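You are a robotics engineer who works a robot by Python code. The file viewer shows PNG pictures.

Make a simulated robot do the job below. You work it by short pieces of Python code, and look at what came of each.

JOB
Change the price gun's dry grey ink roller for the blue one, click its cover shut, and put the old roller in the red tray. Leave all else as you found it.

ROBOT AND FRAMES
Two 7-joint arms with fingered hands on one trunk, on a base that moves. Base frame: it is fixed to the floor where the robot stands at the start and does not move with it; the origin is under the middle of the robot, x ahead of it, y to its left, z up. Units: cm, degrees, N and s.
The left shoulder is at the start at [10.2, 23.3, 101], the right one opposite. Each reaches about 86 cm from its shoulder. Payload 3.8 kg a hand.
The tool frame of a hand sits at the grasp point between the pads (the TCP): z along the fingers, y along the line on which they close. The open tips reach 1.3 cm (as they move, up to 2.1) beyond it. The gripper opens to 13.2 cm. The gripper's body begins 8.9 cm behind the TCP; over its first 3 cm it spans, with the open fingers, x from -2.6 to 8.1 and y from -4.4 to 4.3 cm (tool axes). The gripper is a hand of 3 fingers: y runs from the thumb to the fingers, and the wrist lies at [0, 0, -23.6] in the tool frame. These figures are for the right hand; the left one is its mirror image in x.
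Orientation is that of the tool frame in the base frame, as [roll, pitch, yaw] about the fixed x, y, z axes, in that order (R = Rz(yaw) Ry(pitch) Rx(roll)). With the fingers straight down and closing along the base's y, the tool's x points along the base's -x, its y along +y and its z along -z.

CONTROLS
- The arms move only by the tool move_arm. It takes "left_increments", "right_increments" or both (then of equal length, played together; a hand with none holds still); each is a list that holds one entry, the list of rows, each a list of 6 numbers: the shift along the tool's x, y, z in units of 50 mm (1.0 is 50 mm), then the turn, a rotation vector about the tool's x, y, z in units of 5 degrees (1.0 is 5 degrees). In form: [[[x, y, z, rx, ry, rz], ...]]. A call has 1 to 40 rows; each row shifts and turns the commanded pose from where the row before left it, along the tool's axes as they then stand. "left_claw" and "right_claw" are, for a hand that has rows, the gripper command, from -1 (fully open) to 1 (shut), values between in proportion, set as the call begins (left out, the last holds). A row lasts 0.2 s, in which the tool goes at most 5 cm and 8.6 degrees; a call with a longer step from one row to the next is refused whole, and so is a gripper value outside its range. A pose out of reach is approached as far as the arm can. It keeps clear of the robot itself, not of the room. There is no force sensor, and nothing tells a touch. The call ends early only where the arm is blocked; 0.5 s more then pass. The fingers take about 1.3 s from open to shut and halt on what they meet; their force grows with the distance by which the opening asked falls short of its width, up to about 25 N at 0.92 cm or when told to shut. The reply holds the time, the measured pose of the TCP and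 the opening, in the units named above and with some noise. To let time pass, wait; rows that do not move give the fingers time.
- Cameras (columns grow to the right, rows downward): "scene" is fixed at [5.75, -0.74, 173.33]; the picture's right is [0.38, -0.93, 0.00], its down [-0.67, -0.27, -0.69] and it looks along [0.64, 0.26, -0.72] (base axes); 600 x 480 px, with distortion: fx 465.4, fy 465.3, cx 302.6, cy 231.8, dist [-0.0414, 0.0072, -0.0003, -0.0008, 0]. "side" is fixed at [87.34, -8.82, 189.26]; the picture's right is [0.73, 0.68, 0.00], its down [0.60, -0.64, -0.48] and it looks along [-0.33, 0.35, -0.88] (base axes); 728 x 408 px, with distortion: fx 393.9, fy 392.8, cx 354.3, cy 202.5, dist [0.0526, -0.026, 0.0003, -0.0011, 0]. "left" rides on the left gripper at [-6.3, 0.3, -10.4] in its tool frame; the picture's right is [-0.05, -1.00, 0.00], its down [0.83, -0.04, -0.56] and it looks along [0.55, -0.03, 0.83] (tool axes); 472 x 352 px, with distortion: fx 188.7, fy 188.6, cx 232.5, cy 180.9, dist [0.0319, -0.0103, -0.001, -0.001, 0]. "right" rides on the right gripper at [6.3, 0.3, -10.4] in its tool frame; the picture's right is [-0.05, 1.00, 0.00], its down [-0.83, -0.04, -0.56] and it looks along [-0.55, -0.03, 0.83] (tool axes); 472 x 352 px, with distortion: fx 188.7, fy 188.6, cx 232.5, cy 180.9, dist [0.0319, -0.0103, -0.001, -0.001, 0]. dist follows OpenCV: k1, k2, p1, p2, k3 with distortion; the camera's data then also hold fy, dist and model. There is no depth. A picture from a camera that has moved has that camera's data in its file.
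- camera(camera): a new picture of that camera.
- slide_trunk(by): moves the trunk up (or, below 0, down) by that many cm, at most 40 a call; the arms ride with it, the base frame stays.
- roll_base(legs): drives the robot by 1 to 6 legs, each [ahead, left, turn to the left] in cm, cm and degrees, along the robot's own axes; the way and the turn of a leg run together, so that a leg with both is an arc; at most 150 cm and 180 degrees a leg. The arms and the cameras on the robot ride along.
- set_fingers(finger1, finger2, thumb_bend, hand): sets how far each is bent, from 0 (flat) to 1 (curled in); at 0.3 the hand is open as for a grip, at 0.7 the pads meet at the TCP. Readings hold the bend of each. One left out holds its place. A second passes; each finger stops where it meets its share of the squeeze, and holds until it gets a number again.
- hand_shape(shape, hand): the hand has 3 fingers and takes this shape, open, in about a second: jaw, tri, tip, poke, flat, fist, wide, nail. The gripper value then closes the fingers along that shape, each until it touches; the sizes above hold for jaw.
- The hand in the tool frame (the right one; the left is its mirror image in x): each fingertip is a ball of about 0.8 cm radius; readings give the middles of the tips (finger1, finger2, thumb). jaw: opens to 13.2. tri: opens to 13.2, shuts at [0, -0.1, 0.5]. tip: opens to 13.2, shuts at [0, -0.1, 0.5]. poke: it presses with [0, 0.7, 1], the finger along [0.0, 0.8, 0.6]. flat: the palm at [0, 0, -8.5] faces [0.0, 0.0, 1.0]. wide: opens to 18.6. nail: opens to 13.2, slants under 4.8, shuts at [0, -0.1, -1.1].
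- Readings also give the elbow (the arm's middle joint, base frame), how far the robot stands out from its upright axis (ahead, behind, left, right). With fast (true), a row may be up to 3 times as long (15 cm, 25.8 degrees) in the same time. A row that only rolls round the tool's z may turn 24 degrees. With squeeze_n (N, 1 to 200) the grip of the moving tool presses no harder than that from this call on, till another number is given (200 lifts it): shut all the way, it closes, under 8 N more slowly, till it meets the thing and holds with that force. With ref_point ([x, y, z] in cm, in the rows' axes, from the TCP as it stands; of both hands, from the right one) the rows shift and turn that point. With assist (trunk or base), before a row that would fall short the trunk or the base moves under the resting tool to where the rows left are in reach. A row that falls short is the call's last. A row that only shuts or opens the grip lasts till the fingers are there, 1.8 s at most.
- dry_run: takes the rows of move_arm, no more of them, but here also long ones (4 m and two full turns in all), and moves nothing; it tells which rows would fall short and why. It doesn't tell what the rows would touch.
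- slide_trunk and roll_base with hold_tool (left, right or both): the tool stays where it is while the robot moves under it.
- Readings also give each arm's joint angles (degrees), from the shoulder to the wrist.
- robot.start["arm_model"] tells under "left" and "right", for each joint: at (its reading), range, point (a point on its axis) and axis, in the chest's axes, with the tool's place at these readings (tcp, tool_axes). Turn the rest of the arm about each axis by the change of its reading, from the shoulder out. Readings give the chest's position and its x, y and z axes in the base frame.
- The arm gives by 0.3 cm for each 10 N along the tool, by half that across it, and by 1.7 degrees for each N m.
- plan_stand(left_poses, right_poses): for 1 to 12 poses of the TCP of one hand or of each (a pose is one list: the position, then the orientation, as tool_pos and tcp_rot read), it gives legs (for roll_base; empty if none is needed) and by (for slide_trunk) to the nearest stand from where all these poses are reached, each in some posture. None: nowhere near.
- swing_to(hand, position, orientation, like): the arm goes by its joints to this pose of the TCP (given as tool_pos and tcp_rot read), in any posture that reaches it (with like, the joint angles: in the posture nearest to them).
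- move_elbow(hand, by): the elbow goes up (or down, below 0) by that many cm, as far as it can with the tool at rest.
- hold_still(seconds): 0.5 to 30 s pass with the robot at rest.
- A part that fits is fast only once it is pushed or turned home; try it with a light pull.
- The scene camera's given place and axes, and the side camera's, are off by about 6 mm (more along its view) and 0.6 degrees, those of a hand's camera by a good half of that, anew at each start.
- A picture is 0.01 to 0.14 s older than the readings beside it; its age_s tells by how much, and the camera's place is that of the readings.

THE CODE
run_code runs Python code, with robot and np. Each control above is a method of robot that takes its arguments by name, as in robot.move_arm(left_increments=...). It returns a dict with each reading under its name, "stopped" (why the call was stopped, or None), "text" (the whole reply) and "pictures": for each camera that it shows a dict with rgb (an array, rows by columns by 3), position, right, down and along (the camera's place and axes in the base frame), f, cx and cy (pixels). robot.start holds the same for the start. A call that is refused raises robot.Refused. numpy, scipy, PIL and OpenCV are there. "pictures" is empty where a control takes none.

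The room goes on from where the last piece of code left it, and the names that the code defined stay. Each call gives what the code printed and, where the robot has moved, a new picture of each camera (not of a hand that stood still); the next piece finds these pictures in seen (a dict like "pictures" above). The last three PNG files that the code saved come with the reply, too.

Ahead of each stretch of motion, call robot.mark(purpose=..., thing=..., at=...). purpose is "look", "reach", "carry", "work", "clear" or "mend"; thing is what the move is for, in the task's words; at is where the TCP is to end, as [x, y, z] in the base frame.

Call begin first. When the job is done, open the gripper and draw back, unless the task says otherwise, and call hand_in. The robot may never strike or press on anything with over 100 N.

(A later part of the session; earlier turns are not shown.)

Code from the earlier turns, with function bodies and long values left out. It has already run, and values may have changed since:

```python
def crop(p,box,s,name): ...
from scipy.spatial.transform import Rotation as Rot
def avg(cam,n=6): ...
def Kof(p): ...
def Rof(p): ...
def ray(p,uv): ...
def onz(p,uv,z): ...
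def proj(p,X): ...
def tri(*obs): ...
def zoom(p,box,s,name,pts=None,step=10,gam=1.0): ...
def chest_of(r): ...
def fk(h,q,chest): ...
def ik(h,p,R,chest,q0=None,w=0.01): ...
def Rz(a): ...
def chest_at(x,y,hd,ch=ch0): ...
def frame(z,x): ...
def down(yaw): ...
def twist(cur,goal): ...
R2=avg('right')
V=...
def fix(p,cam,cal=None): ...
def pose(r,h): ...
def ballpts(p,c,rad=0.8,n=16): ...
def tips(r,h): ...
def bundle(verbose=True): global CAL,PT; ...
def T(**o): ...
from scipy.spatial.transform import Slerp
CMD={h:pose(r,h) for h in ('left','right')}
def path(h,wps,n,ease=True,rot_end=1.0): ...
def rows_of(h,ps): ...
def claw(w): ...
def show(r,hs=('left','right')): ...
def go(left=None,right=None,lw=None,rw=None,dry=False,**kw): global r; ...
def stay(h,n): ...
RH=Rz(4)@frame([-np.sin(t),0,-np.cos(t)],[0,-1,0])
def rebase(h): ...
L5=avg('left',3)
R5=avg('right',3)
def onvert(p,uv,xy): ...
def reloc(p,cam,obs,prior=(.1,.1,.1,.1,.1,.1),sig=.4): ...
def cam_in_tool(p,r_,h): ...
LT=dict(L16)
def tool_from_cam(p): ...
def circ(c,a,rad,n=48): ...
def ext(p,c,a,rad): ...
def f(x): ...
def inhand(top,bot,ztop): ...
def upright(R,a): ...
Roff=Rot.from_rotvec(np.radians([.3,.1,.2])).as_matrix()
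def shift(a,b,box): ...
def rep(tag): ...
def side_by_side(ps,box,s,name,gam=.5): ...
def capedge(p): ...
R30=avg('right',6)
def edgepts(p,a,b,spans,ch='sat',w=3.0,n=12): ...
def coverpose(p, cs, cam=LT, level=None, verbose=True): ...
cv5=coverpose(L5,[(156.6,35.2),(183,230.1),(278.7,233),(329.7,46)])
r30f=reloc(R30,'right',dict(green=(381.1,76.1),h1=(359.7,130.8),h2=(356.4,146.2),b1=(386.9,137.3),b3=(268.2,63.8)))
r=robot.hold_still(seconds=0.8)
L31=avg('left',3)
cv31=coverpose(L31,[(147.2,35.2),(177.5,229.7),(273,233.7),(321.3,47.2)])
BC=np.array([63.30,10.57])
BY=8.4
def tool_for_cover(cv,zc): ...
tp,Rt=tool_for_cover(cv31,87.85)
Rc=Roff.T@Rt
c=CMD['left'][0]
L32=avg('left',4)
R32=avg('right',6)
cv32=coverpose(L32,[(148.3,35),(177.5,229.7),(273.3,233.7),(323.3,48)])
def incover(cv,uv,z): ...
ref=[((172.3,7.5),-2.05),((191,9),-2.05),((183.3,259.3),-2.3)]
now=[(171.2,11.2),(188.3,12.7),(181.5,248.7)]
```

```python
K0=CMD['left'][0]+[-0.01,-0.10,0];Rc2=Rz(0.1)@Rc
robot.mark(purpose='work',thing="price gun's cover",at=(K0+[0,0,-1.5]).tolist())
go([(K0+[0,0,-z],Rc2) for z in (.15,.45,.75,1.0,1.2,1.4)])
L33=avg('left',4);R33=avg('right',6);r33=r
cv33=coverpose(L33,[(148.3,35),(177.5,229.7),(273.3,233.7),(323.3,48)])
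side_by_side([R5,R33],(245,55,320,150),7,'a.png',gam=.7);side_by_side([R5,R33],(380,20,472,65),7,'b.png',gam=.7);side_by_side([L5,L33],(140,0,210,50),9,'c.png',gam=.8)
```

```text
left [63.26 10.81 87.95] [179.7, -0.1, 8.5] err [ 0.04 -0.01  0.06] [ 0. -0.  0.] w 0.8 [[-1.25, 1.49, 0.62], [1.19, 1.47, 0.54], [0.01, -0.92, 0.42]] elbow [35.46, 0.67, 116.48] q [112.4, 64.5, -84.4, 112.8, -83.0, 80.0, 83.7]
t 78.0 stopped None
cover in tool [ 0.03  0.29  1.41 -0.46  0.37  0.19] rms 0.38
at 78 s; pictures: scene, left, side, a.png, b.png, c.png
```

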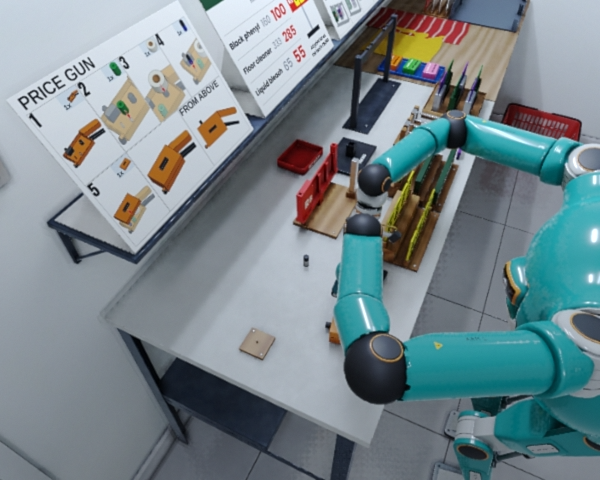

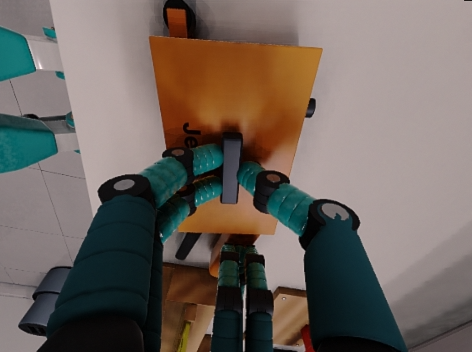

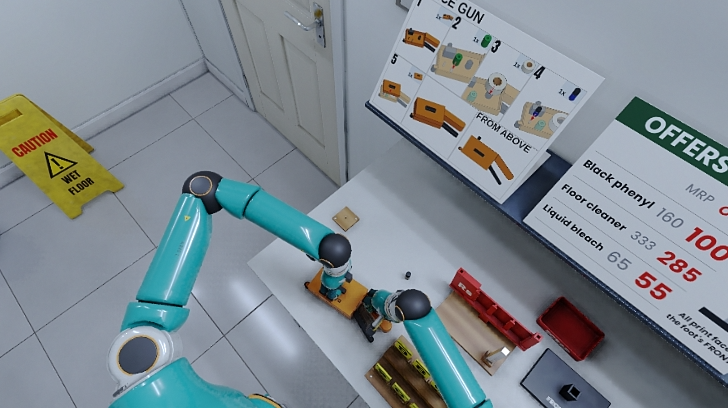

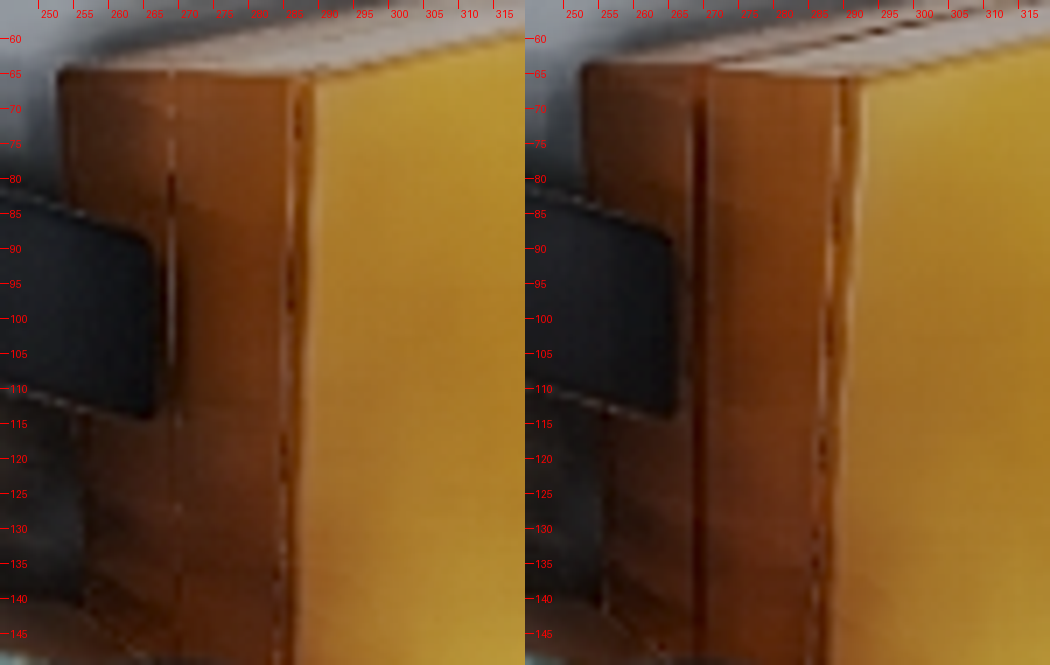

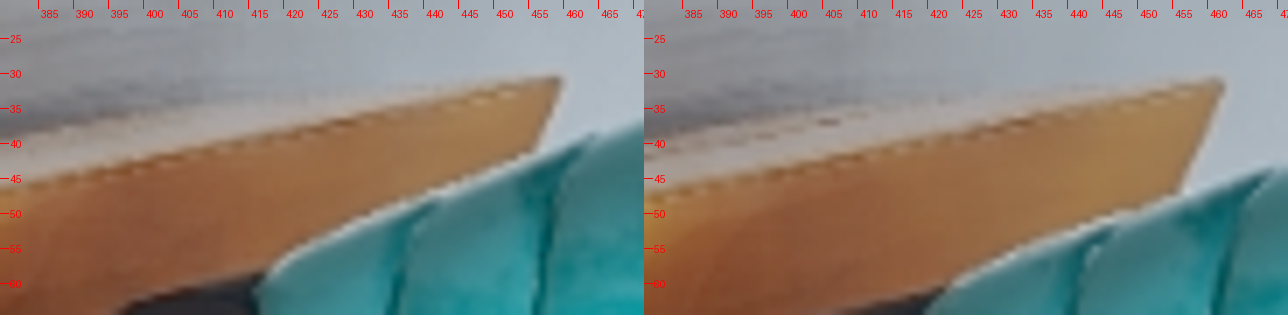

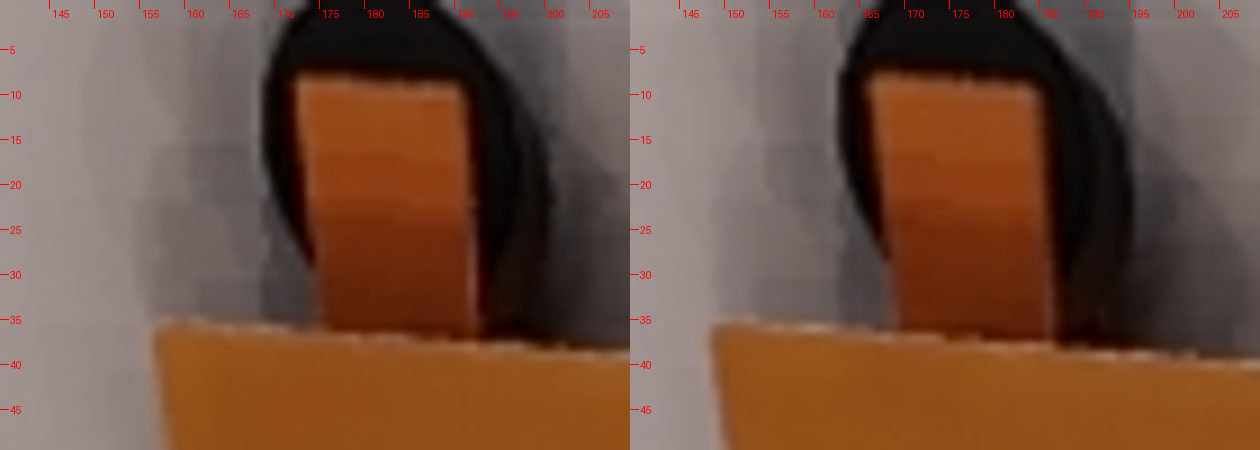

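```python
K1=K0+[0,-0.04,0]
go([(K1+[0,0,-z],Rc2) for z in (1.55,1.7,1.9,2.1,2.3,2.4)])
L34=avg('left',4);R34=avg('right',6);r34=r
cv34=coverpose(L34,[(148.3,35),(177.5,229.7),(273.3,233.7),(323.3,48)])
side_by_side([R5,R34],(245,55,320,150),7,'a.png',gam=.7);side_by_side([R5,R34],(380,20,472,65),7,'b.png',gam=.7)
print(shift(R5,R34,(250,58,266,80)),shift(R5,R34,(280,58,300,80)),shift(R5,R34,(445,25,463,38)))
```

```text
left [63.29 10.94 87.62] [-179.9, 0.0, 8.6] err [0.07 0.16 0.73] [0.4 0.1 0.1] w 0.88 [[-1.25, 1.49, 0.62], [1.19, 1.47, 0.54], [0.01, -0.92, 0.42]] elbow [35.36, 0.69, 116.08] q [112.1, 64.4, -84.5, 113.0, -83.8, 79.7, 84.1]
t 79.2 stopped None
cover in tool [ 0.01  0.29  1.37 -0.39 -0.11  0.41] rms 0.52
[-0.68 -0.55] [-0.22 -0.65] [-0.33  0.18]
at 79 s; pictures: scene, side, a.png, b.png
```

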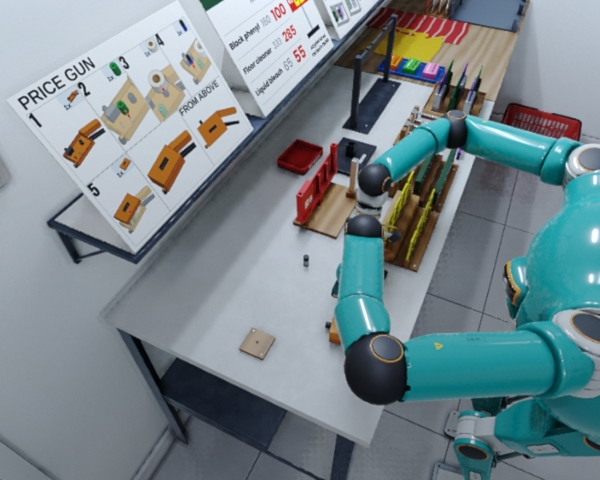

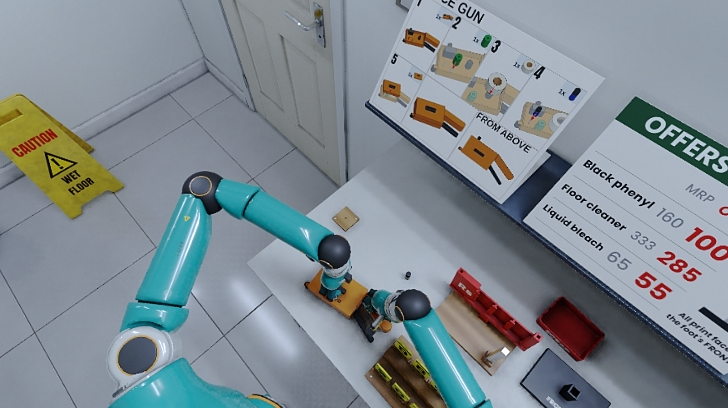

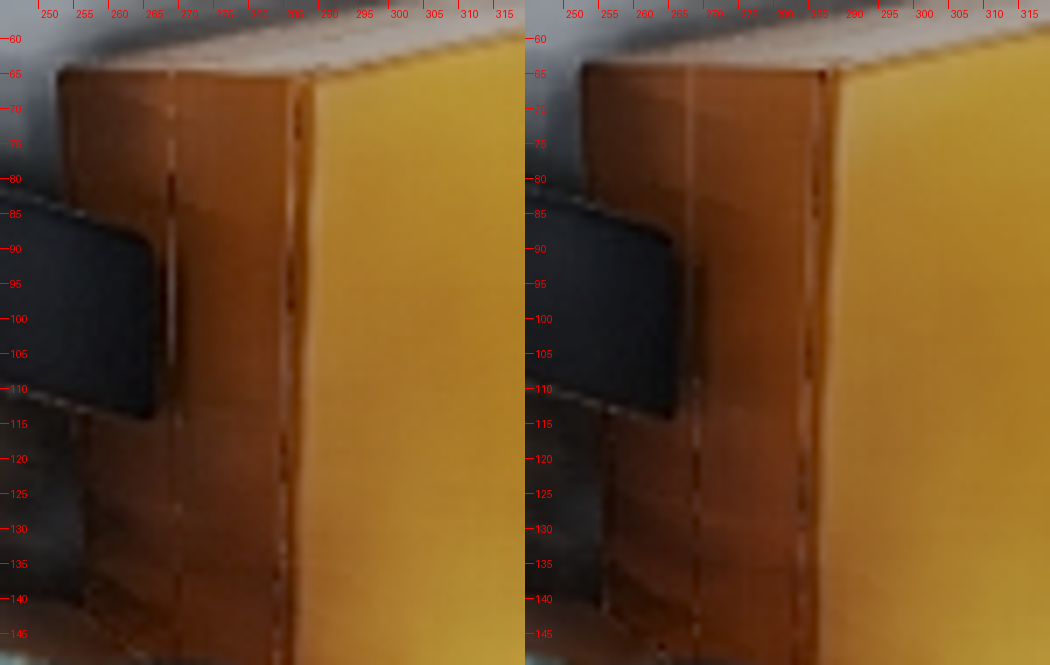

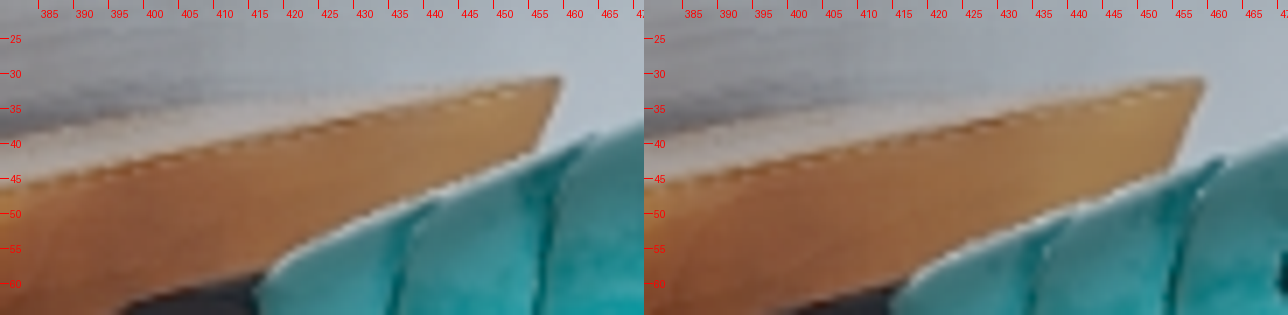

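```python
def rep2(tag):
    R_=avg('right',5);L_=avg('left',3)
    print(tag,'body',shift(R34,R_,(248,58,264,80)),'trigger',shift(R34,R_,(200,66,264,118)),'cover c3',shift(R34,R_,(280,58,300,80)),'c4',shift(R34,R_,(445,25,463,37)),'rib',shift(R34,R_,(336,112,358,142)),'| left trigger',shift(L34,L_,(172,240,195,265)),'rib',shift(L34,L_,(218,126,245,145)))
    return R_,L_
go([(K1+[0,0,-z],Rc2) for z in (2.1,1.8,1.62,1.53)]);R35,L35=rep2('pull');show(r,['right'])
side_by_side([R34,R35],(245,55,320,150),7,'a.png',gam=.7)
```

```text
left [63.28 10.91 87.65] [179.9, 0.0, 8.7] err [ 0.06  0.13 -0.11] [0.2 0.1 0.2] w 0.87 [[-1.25, 1.49, 0.62], [1.19, 1.47, 0.54], [0.01, -0.92, 0.42]] elbow [35.48, 0.54, 116.06] q [112.1, 64.5, -84.3, 113.1, -83.5, 79.9, 84.1]
t 80.2 stopped None
pull body [ 0.11 -0.05] trigger [ 0.24 -0.02] cover c3 [-0.14  0.04] c4 [-0.19  0.09] rib [ 0.   -0.06] | left trigger [ 0.34 -0.12] rib [ 0.16 -0.12]
right [73.52 13.45 86.17] [157.8, 0.0, -85.9] err [-0.18  0.05  0.42] [-0.   0.2  0.1] w 0.0 [[1.16, 0.0, 0.28], [-1.22, -0.03, 0.35], [0.02, -0.11, 0.1]] elbow [109.23, 1.18, 107.56] q [100.0, 42.1, -68.1, 94.4, 93.3, -71.5, -25.2]
t 80.2 stopped None
at 80 s; pictures: scene, side, a.png
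```

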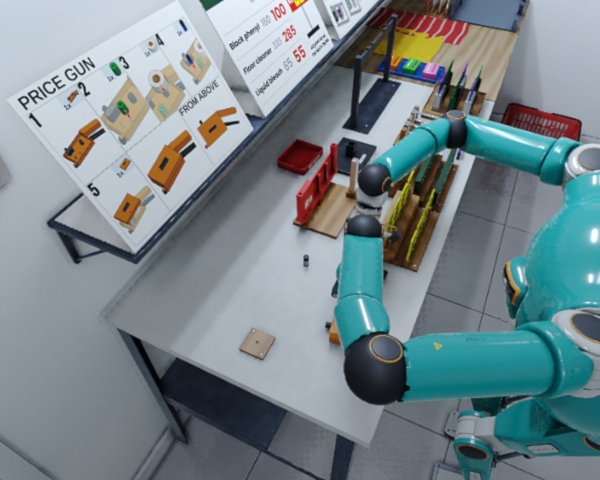

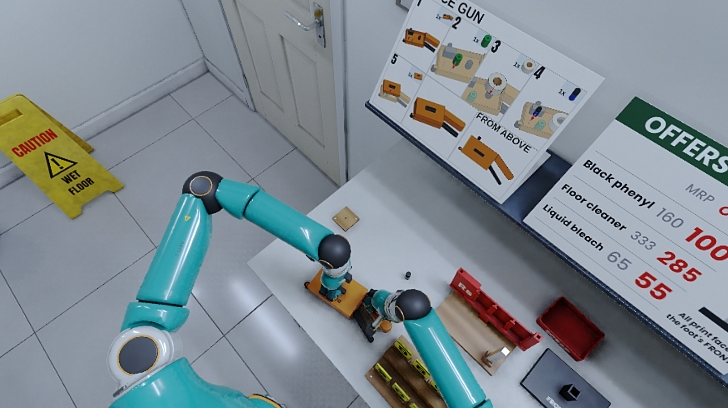

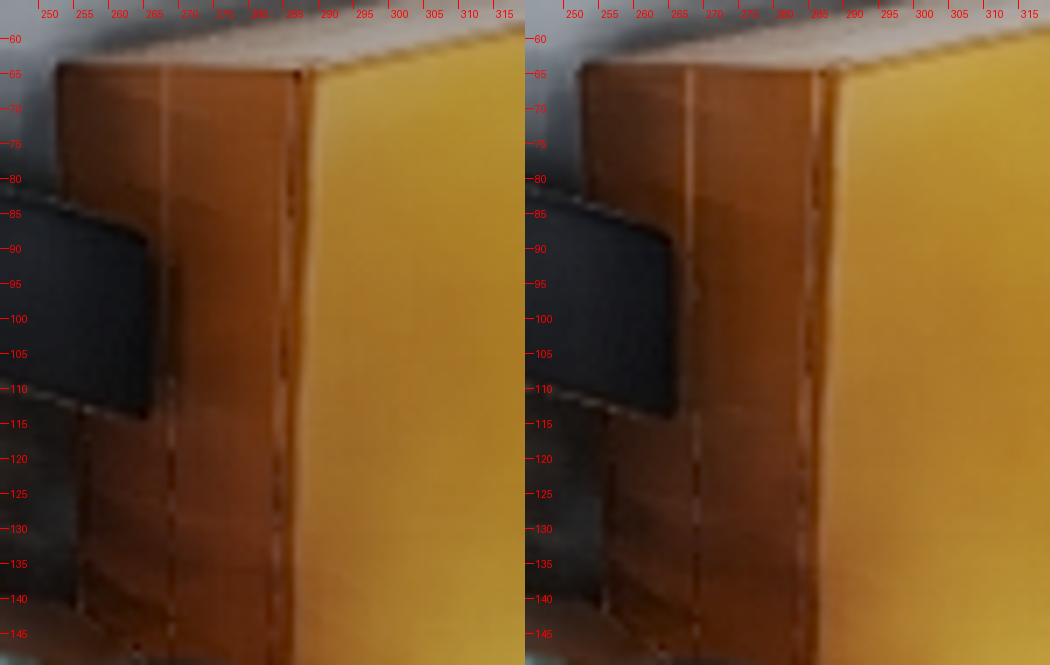

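```python
F={v:fix(*V[v]) for v in V}
for k,(a,b) in {'trayNR':((303,169),(538.5,319)),'trayNL':((277,159),(561,296.5)),'trayFL':((297,138.5),(604,334)),'trayFR':((322,147.5),(581,359.5)),
'redN':((299.7,193.3),(461,270.7)),'redF':((333,144),(537.7,336.3)),'post':((355,159),(505,351)),'socket':((350.5,142.5),(574.5,391)),'plateFL':((343,136.5),(610.5,403)),'sheetBL':((130,246),(370,102)),'sheetBR':((253,129),(501,204))}.items(): print(k,T(S0=a,D0=b))
print('frame foot',onz(F['S0'],(352.5,126),82.5),'top',onvert(F['S0'],(357.5,56),onz(F['S0'],(352.5,126),82.5)[:2]))
print('old roller',T(S10=(0,0),D10=(0,0)) if 0 else '')
S36=avg('scene',6);D36=avg('side',6)
zoom(S36,(200,60,420,280),5,'a.png',gam=.7);zoom(D36,(390,180,728,408),4,'b.png',gam=.7);zoom(R2,(0,150,300,352),4,'c.png',gam=.6)
```

```text
trayNR (array([106.37,  40.51,  84.95]), [0.11, 0.11])
trayNL (array([107.56,  49.62,  85.21]), [0.09, 0.09])
trayFL (array([120.  ,  48.28,  85.09]), [0.25, 0.25])
trayFR (array([118.86,  39.08,  84.75]), [0.14, 0.14])
redN (array([84.69, 32.58, 95.93]), [0.12, 0.12])
redF (array([106.  ,  31.36,  96.91]), [0.12, 0.12])
post (array([102.53,  23.84,  96.41]), [0.15, 0.15])
socket (array([119.88,  30.18,  88.43]), [0.15, 0.15])
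plateFL (array([128.74,  35.42,  83.56]), [0.27, 0.27])
sheetBL (array([ 42.17,  45.78, 114.38]), [0.58, 0.58])
sheetBR (array([ 82.56,  42.99, 113.74]), [0.14, 0.14])
frame foot [137.13170529  34.5068157   82.5       ] top [137.04450214  34.82806697 107.80602637]
old roller
at 80 s; pictures: a.png, b.png, c.png
```

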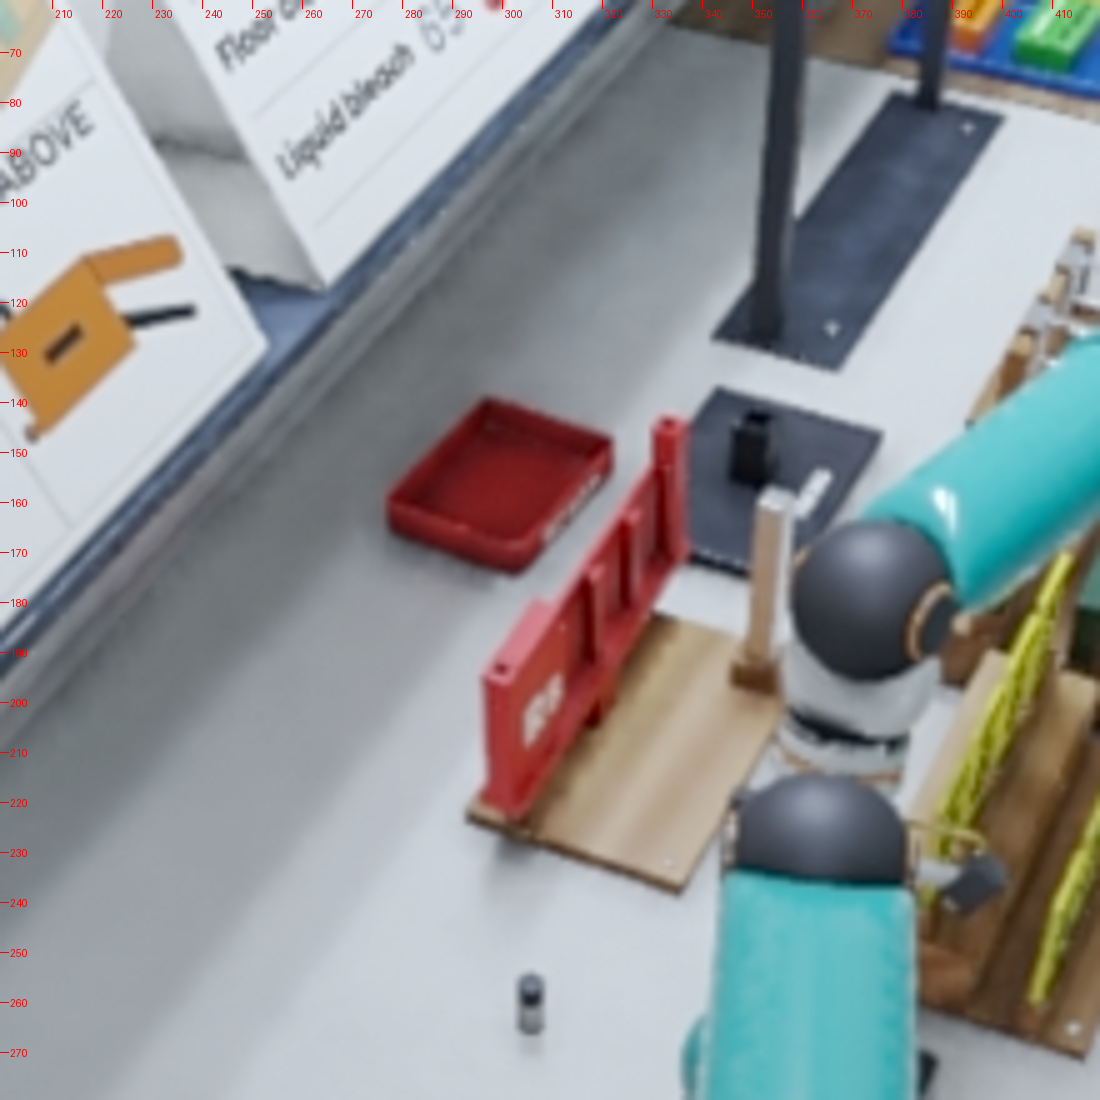

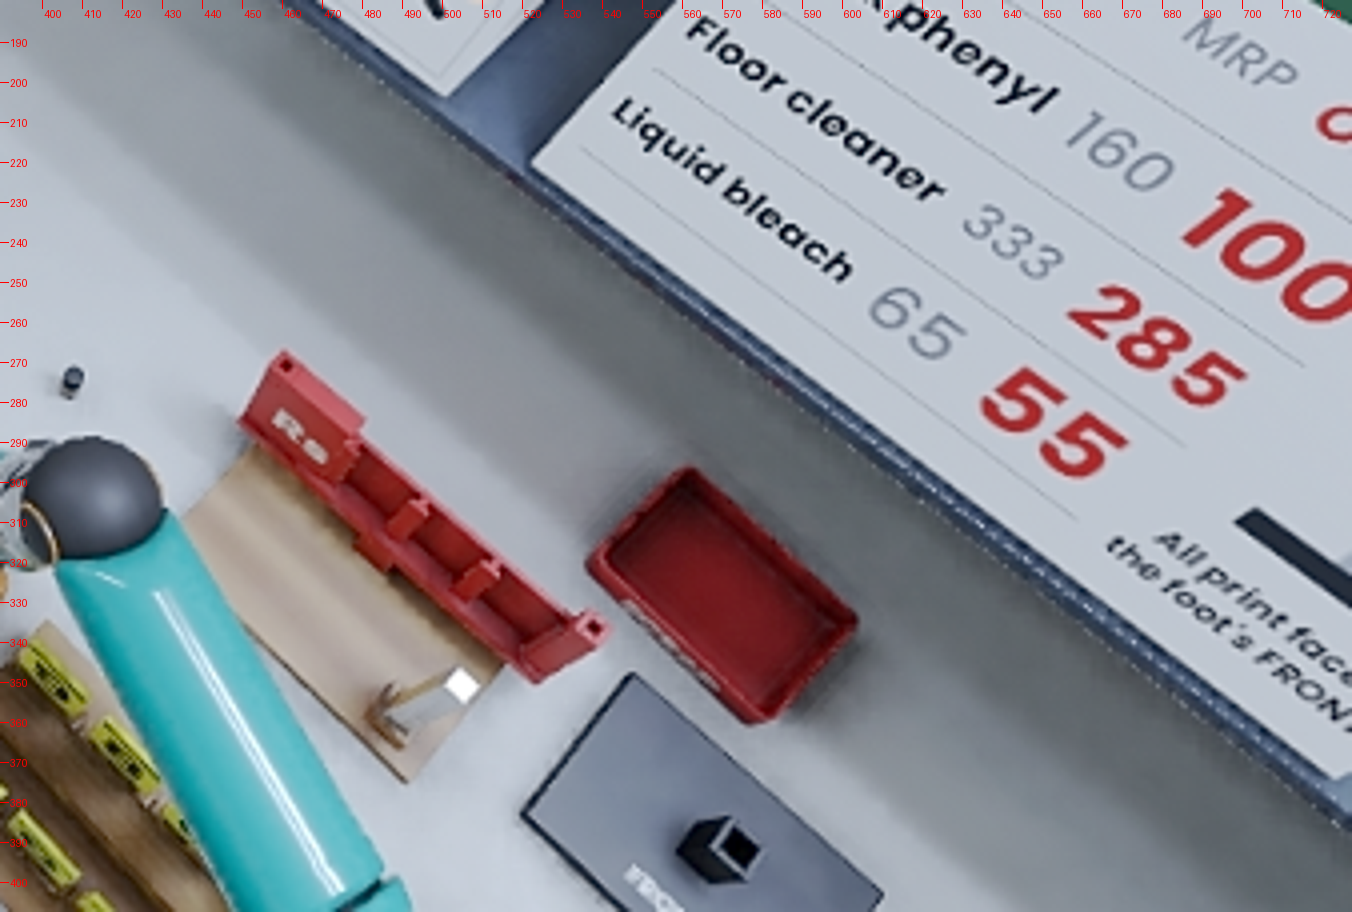

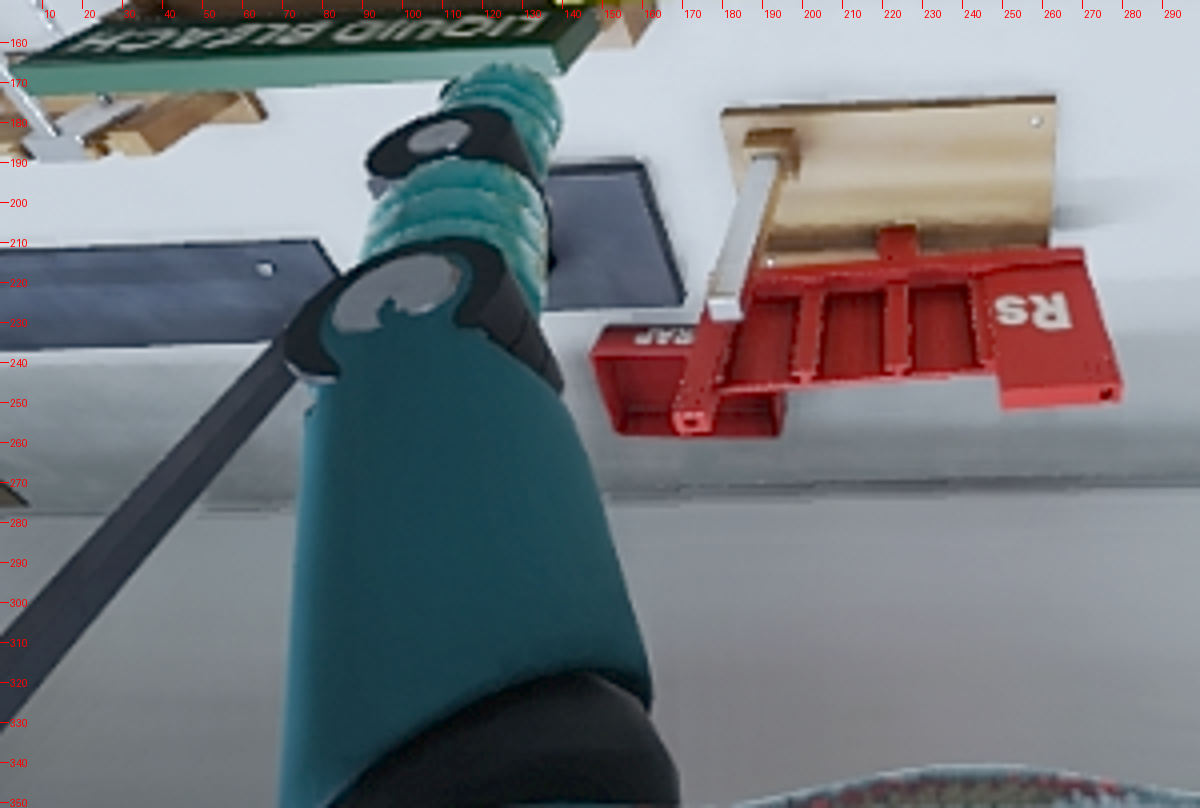

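```python
OR=T(S0=(305.7,256.7),D0=(408,273.3),R7=(221.3,284.3))[0];print(OR)
robot.mark(purpose='clear',thing="price gun's cover",at=[52,3,102])
go(stay('left',1),lw=3.0)
t=np.radians(15);RP=frame([0,np.sin(t),-np.cos(t)],[0,-1,0])
ORt=np.array([74.4,26.7,84.65]) if np.linalg.norm(OR[:2]-[74.4,26.7])>.6 else np.r_[OR[:2],84.65]
GP=ORt-RP@np.array([0,0.3,0.5])
c=CMD['left'][0];cr=CMD['right'][0]
pl=path('left',[(c+[0,0,2.5],None),([58,7.5,96.5],None),([53,4,101],down(0))],14)
pr=path('right',[(cr+[0.3,0,2.6],RH),([74.6,19,91.3],Slerp([0,1],Rot.from_matrix([RH,RP]))(.6).as_matrix()),(GP+[0,-.9,4.2],RP),(GP+[0,-.6,3.0],RP)],14)
go(pl,pr,dry=True)
robot.mark(purpose='reach',thing='dry grey ink roller',at=pr[-1][0].tolist())
go(pl,pr,lw=3.0,rw=3.0)
R37=avg('right',4);L37=avg('left',4);r37=r
zoom(R37,(170,90,310,220),6,'a.png',step=5,gam=.7,pts=proj(fix(R37,'right'),[np.r_[ORt[:2],85.42],np.r_[ORt[:2],82.1]]));zoom(L37,(150,60,400,280),4,'b.png',gam=.8)
```

```text
[74.41 26.79 85.27]
left [63.27 10.82 87.81] [179.8, 0.0, 8.7] err [0.05 0.04 0.05] [0.1 0.1 0.2] w 2.95 [[-1.27, 2.3, 0.54], [1.19, 2.33, 0.5], [0.0, -2.41, 0.44]] elbow [35.48, 0.54, 116.06] q [112.1, 64.5, -84.3, 113.0, -83.3, 79.9, 84.0]
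t 81.4 stopped None
left max step 2.09 1.96
right max step 1.98 4.33
every row is in reach
left fingertips at the last pose, as now bent (base frame): [[51.8, 1.6, 100.5], [54.2, 1.6, 100.5], [53.0, 6.3, 100.6]]
right fingertips at the last pose, as now bent (base frame): [[74.6, 25.0, 87.5], [74.6, 27.3, 88.1], [74.7, 26.1, 88.0]]
left [ 53.21   4.08 100.89] [-179.8, 0.4, 0.2] err [ 0.21  0.08 -0.11] [0.2 0.4 0.2] w 2.94 [[-1.27, 2.3, 0.54], [1.19, 2.33, 0.5], [0.0, -2.41, 0.44]] elbow [26.55, -9.31, 121.55] q [120.2, 89.3, -72.8, 126.4, -66.6, 93.9, 68.7]
right [74.62 26.08 88.14] [-179.8, 14.9, -90.0] err [-0.09  0.02  0.01] [-0.1 -0.2 -0.1] w 2.91 [[1.26, 2.27, 0.51], [-1.2, 2.19, 0.49], [0.04, -2.45, 0.39]] elbow [99.29, 3.16, 111.54] q [113.1, 26.9, -76.6, 67.3, 78.7, -81.5, -27.2]
t 84.7 stopped None
at 85 s; pictures: scene, right, left, side, a.png, b.png
```

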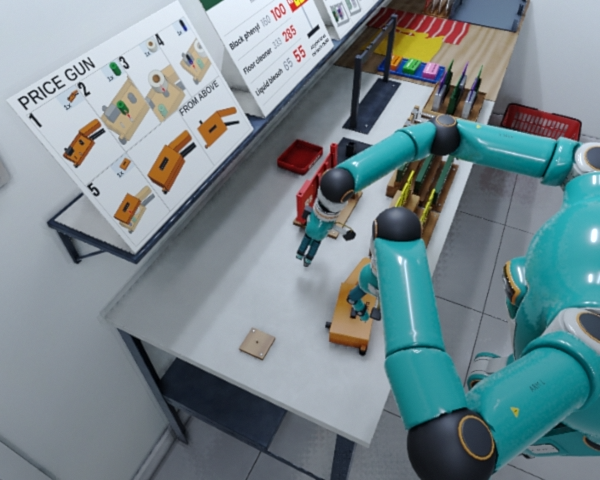

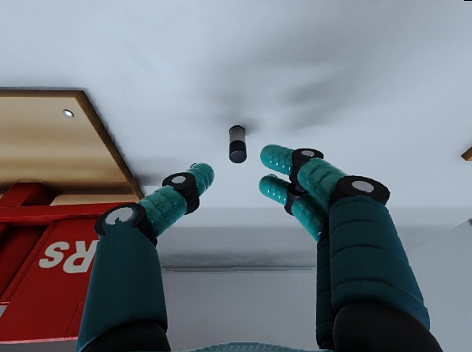

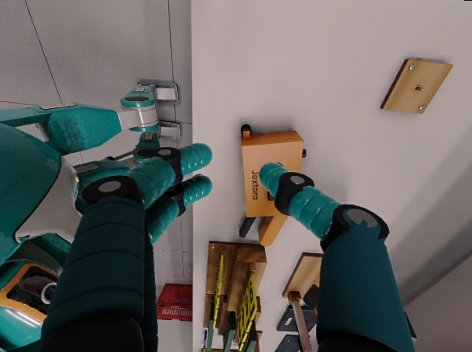

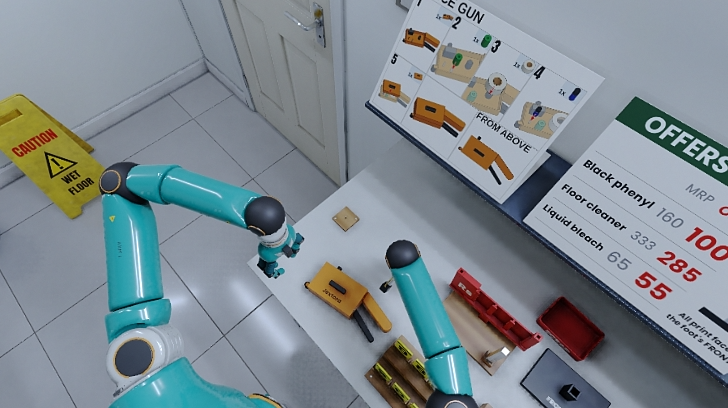

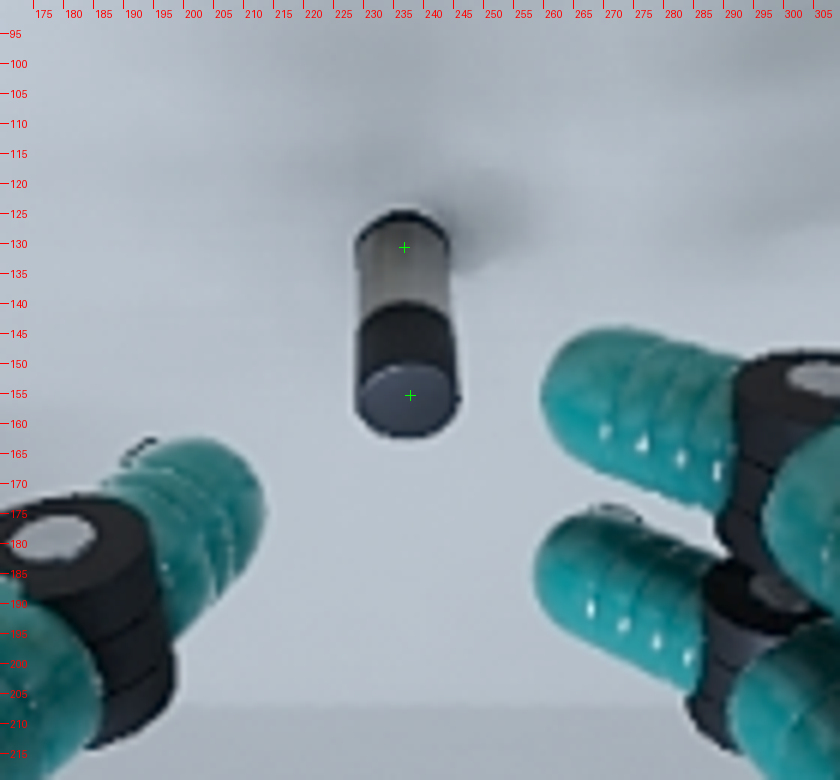

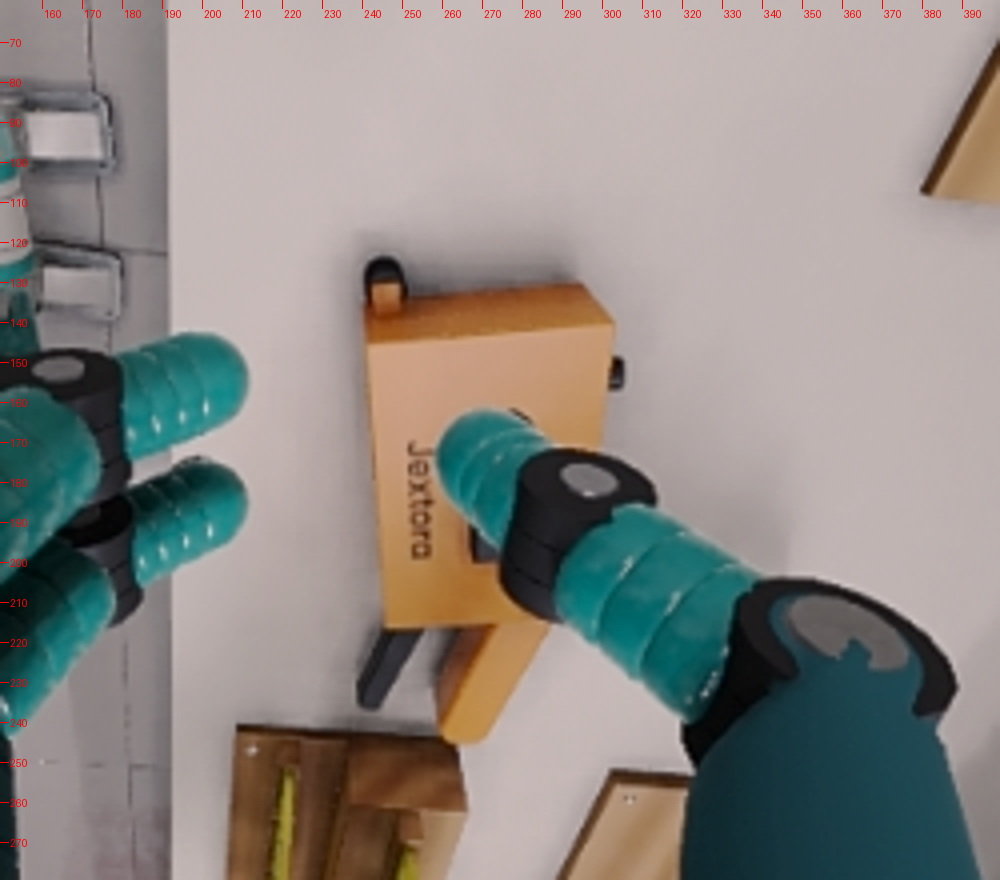

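```python
GP2=GP+[0.05,0.05,0]
robot.mark(purpose='reach',thing='dry grey ink roller',at=GP2.tolist())
go(right=path('right',[(GP2+[0,-.15,1.4],RP),(GP2,RP)],5))
go(right=stay('right',1),rw=0,squeeze_n=9)
R38=avg('right',3);zoom(R38,(170,90,310,220),6,'a.png',step=5,gam=.7)
def tilt(deg,lean=2): 
    t=np.radians(deg);return Rot.from_euler('y',lean,degrees=True).as_matrix()@frame([0,np.sin(t),-np.cos(t)],[0,-1,0])
RT=tilt(39)
pr=path('right',[(GP2+[.3,-.3,5],RP),([79,25.5,99.5],tilt(18,0)),([88,26,103],tilt(25,1)),([104,28,103],tilt(35)),([112.6,32,100.3],RT),([113.4,36.5,95.5],RT)],22)
go(right=pr,dry=True)
ch=chest_of(r);q=r['right_joint angles']
for p_,R_ in pr[::3]+[(np.array([113.5,43.3,85.8]),RT)]:
    q,e,pts=ik('right',p_,R_,ch,q);print(p_.round(0),'cam',(p_+R_@[6.3,.3,-10.4]).round(0),'wrist',pts[5].round(0),'elbow',pts[3].round(0),q.round(0),round(e,2))
```

```text
right [74.67 26.65 85.18] [-179.8, 14.9, -90.1] err [-0.09 -0.06  0.05] [-0.1 -0.2 -0.2] w 2.91 [[1.26, 2.27, 0.51], [-1.2, 2.19, 0.49], [0.04, -2.45, 0.39]] elbow [98.96, 3.18, 110.48] q [112.5, 26.1, -79.5, 65.5, 78.8, -78.0, -27.7]
t 86.1 stopped None
right [74.68 26.66 85.19] [-179.8, 15.0, -90.1] err [-0.08 -0.05  0.06] [-0.  -0.2 -0.2] w 0.5 [[1.24, 1.17, 0.5], [-1.26, 0.51, 0.41], [0.01, -0.96, 0.31]] elbow [98.96, 3.18, 110.48] q [112.5, 26.1, -79.5, 65.5, 78.8, -78.0, -27.7]
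t 87.9 stopped None
right max step 3.71 2.54
every row is in reach
right fingertips at the last pose, as now bent (base frame): [[112.2, 35.9, 94.3], [112.8, 37.7, 95.9], [114.3, 36.7, 95.2]]
[75. 27. 86.] cam [74. 18. 95.] wrist [ 75.  21. 109.] elbow [ 99.   3. 111.] [113.  27. -79.  66.  79. -79. -28.] 0.0
[75. 26. 92.] cam [ 75.  17. 100.] wrist [ 75.  20. 115.] elbow [100.   3. 114.] [118.  30. -77.  69.  82. -83. -28.] 0.0
[79. 26. 99.] cam [ 79.  16. 107.] wrist [ 79.  18. 122.] elbow [104.   2. 118.] [122.  38. -74.  76.  85. -88. -28.] 0.0
[ 88.  26. 103.] cam [ 88.  16. 110.] wrist [ 89.  16. 124.] elbow [113.  -1. 119.] [121.  55. -71.  90.  83. -85. -30.] 0.0
[ 99.  27. 103.] cam [ 99.  16. 109.] wrist [100.  15. 123.] elbow [121.  -6. 118.] [115.  71. -70.  97.  80. -77. -38.] 0.0
[109.  29. 102.] cam [109.  18. 107.] wrist [109.  15. 121.] elbow [124. -10. 117.] [109.  81. -70.  94.  80. -66. -50.] 0.0
[113.  33.  99.] cam [113.  22. 103.] wrist [114.  18. 117.] elbow [124.  -9. 115.] [104.  79. -70.  84.  81. -58. -58.] 0.0
[113.  36.  95.] cam [113.  25. 100.] wrist [114.  22. 114.] elbow [123.  -7. 113.] [102.  73. -71.  74.  80. -54. -62.] 0.0
[114.  43.  86.] cam [113.  32.  90.] wrist [114.  28. 104.] elbow [115.  -1. 107.] [ 97.  53. -70.  43.  84. -45. -79.] 0.0
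at 88 s; pictures: scene, right, side, a.png
```

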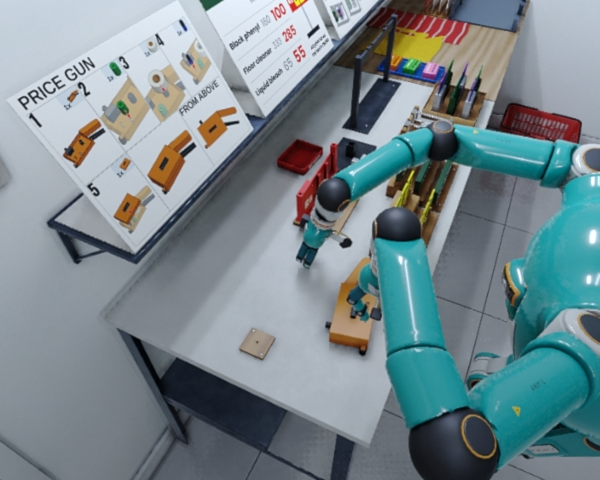

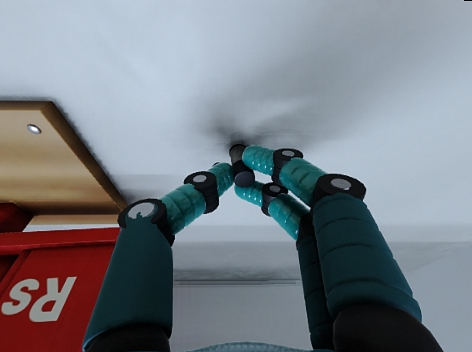

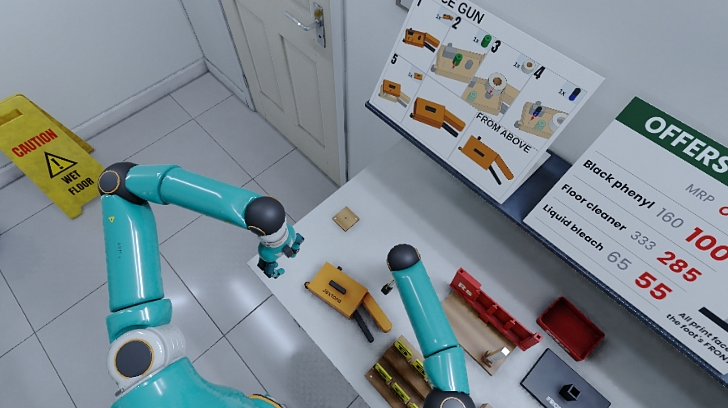

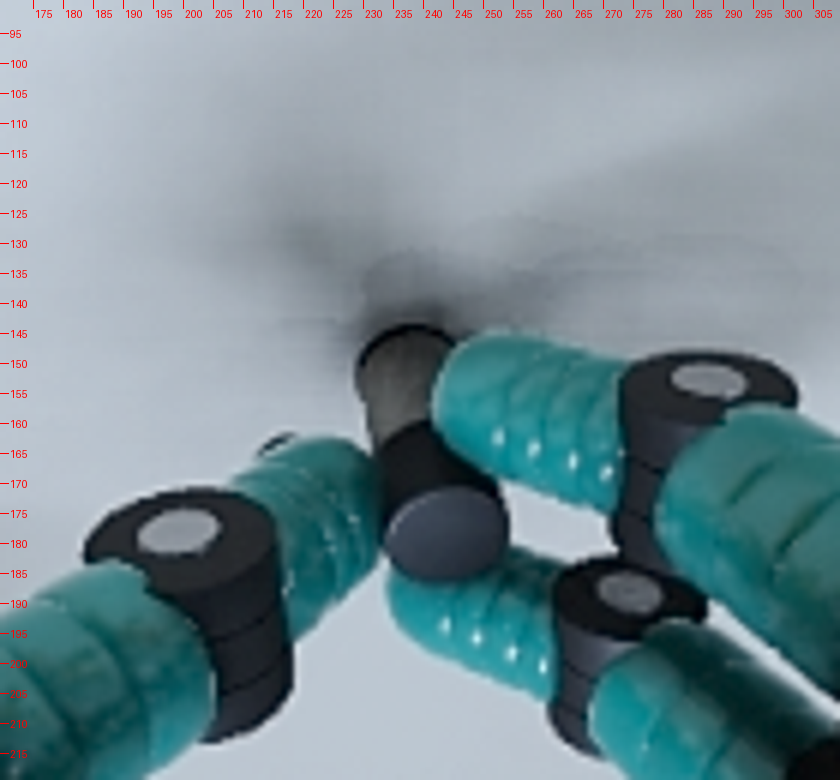

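```python
robot.mark(purpose='carry',thing='old roller to the red tray',at=[113.5,43.3,85.8])
go(right=pr)
R39=avg('right',4);r39=r
r39f=fix(R39,'right')
zoom(R39,(100,40,400,260),4,'a.png',gam=.6,pts=proj(r39f,[[106.37,40.51,84.95],[107.56,49.62,85.2],[120,48.28,85.1],[118.86,39.08,84.75],[119.88,30.18,88.43],[106,31.36,96.9]]))
```

```text
right [113.35  36.5   95.49] [177.2, 39.1, -91.7] err [-0.05  0.   -0.01] [0.1 0.2 0.1] w 0.31 [[1.24, 1.17, 0.5], [-1.22, 0.61, 0.49], [0.02, -1.0, 0.4]] elbow [122.7, -7.16, 112.7] q [100.2, 72.1, -69.3, 74.2, 79.5, -54.6, -62.4]
t 92.8 stopped None
at 93 s; pictures: scene, right, side, a.png
```

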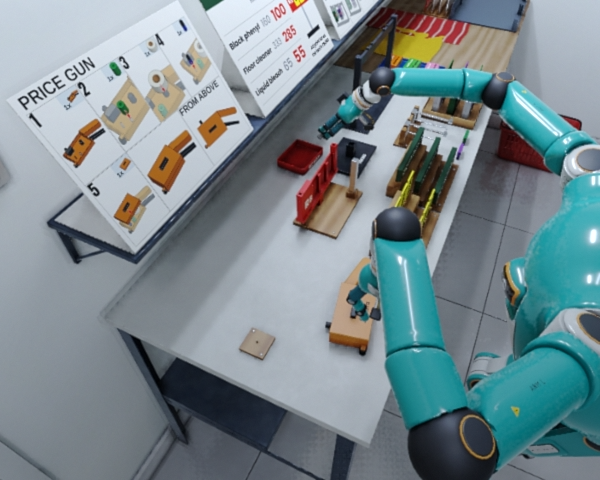

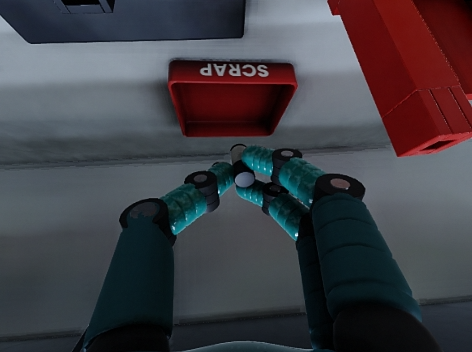

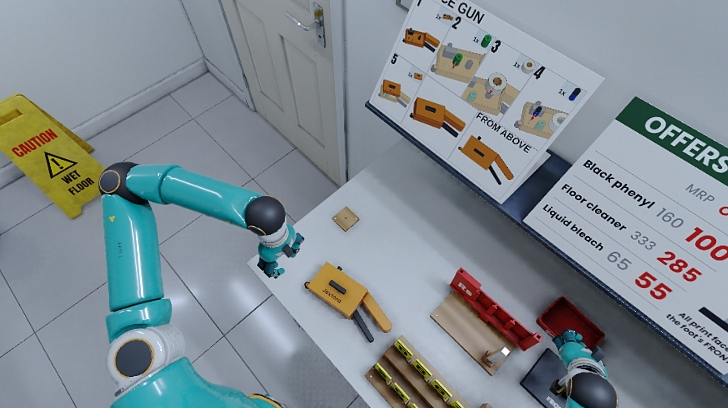

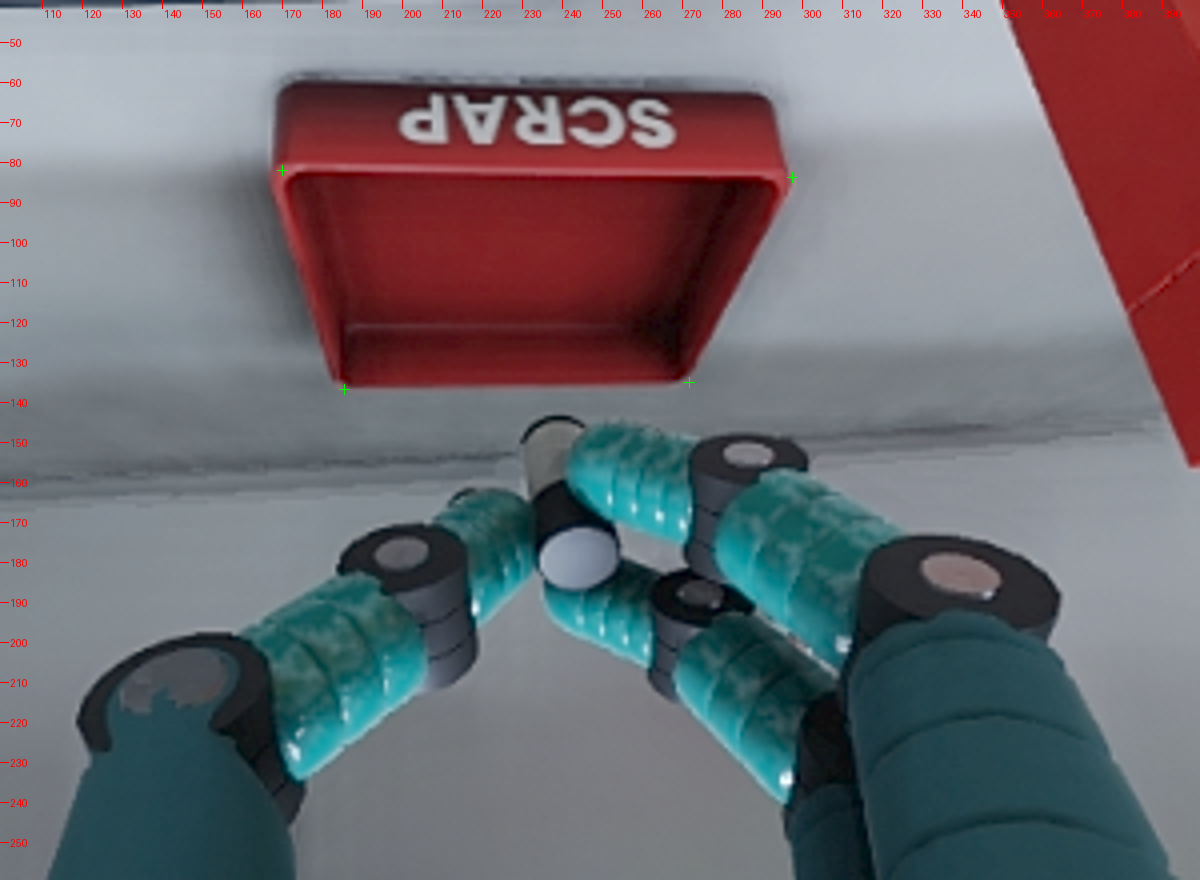

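```python
END=np.array([113.4,43.9,85.55])
pr=path('right',[([113.4,41.6,89.6],RT),([113.4,43.6,86.6],RT),(END,RT)],10)
go(right=pr,dry=True)
robot.mark(purpose='carry',thing='old roller to the red tray',at=END.tolist())
go(right=pr)
R40=avg('right',2);zoom(R40,(100,40,400,260),4,'a.png',gam=.6)
if r['stopped'] is None:
    robot.mark(purpose='clear',thing='old roller in the red tray',at=END.tolist())
    go(right=stay('right',1),rw=3.2)
    R41=avg('right',2);zoom(R41,(100,40,400,260),4,'b.png',gam=.6)
```

```text
right max step 1.69 0.0
every row is in reach
right fingertips at the last pose, as now bent (base frame): [[112.2, 43.3, 84.4], [112.7, 45.2, 85.9], [114.3, 44.2, 85.1]]
right [113.34  43.86  85.52] [177.2, 39.1, -91.8] err [-0.06 -0.04 -0.03] [ 0.1  0.2 -0. ] w 0.31 [[1.24, 1.17, 0.5], [-1.22, 0.61, 0.49], [0.02, -1.0, 0.4]] elbow [114.44, -0.79, 106.72] q [97.0, 50.9, -69.3, 39.0, 85.4, -45.1, -82.0]
t 95.3 stopped None
right [113.34  43.85  85.51] [177.2, 39.1, -91.7] err [-0.06 -0.05 -0.04] [0.1 0.2 0.1] w 3.22 [[1.26, 2.42, 0.48], [-1.24, 2.35, 0.44], [-0.05, -2.52, 0.4]] elbow [114.29, -0.91, 107.15] q [97.0, 51.0, -69.3, 39.2, 85.3, -45.0, -81.8]
t 96.5 stopped None
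at 97 s; pictures: scene, right, side, a.png, b.png
```

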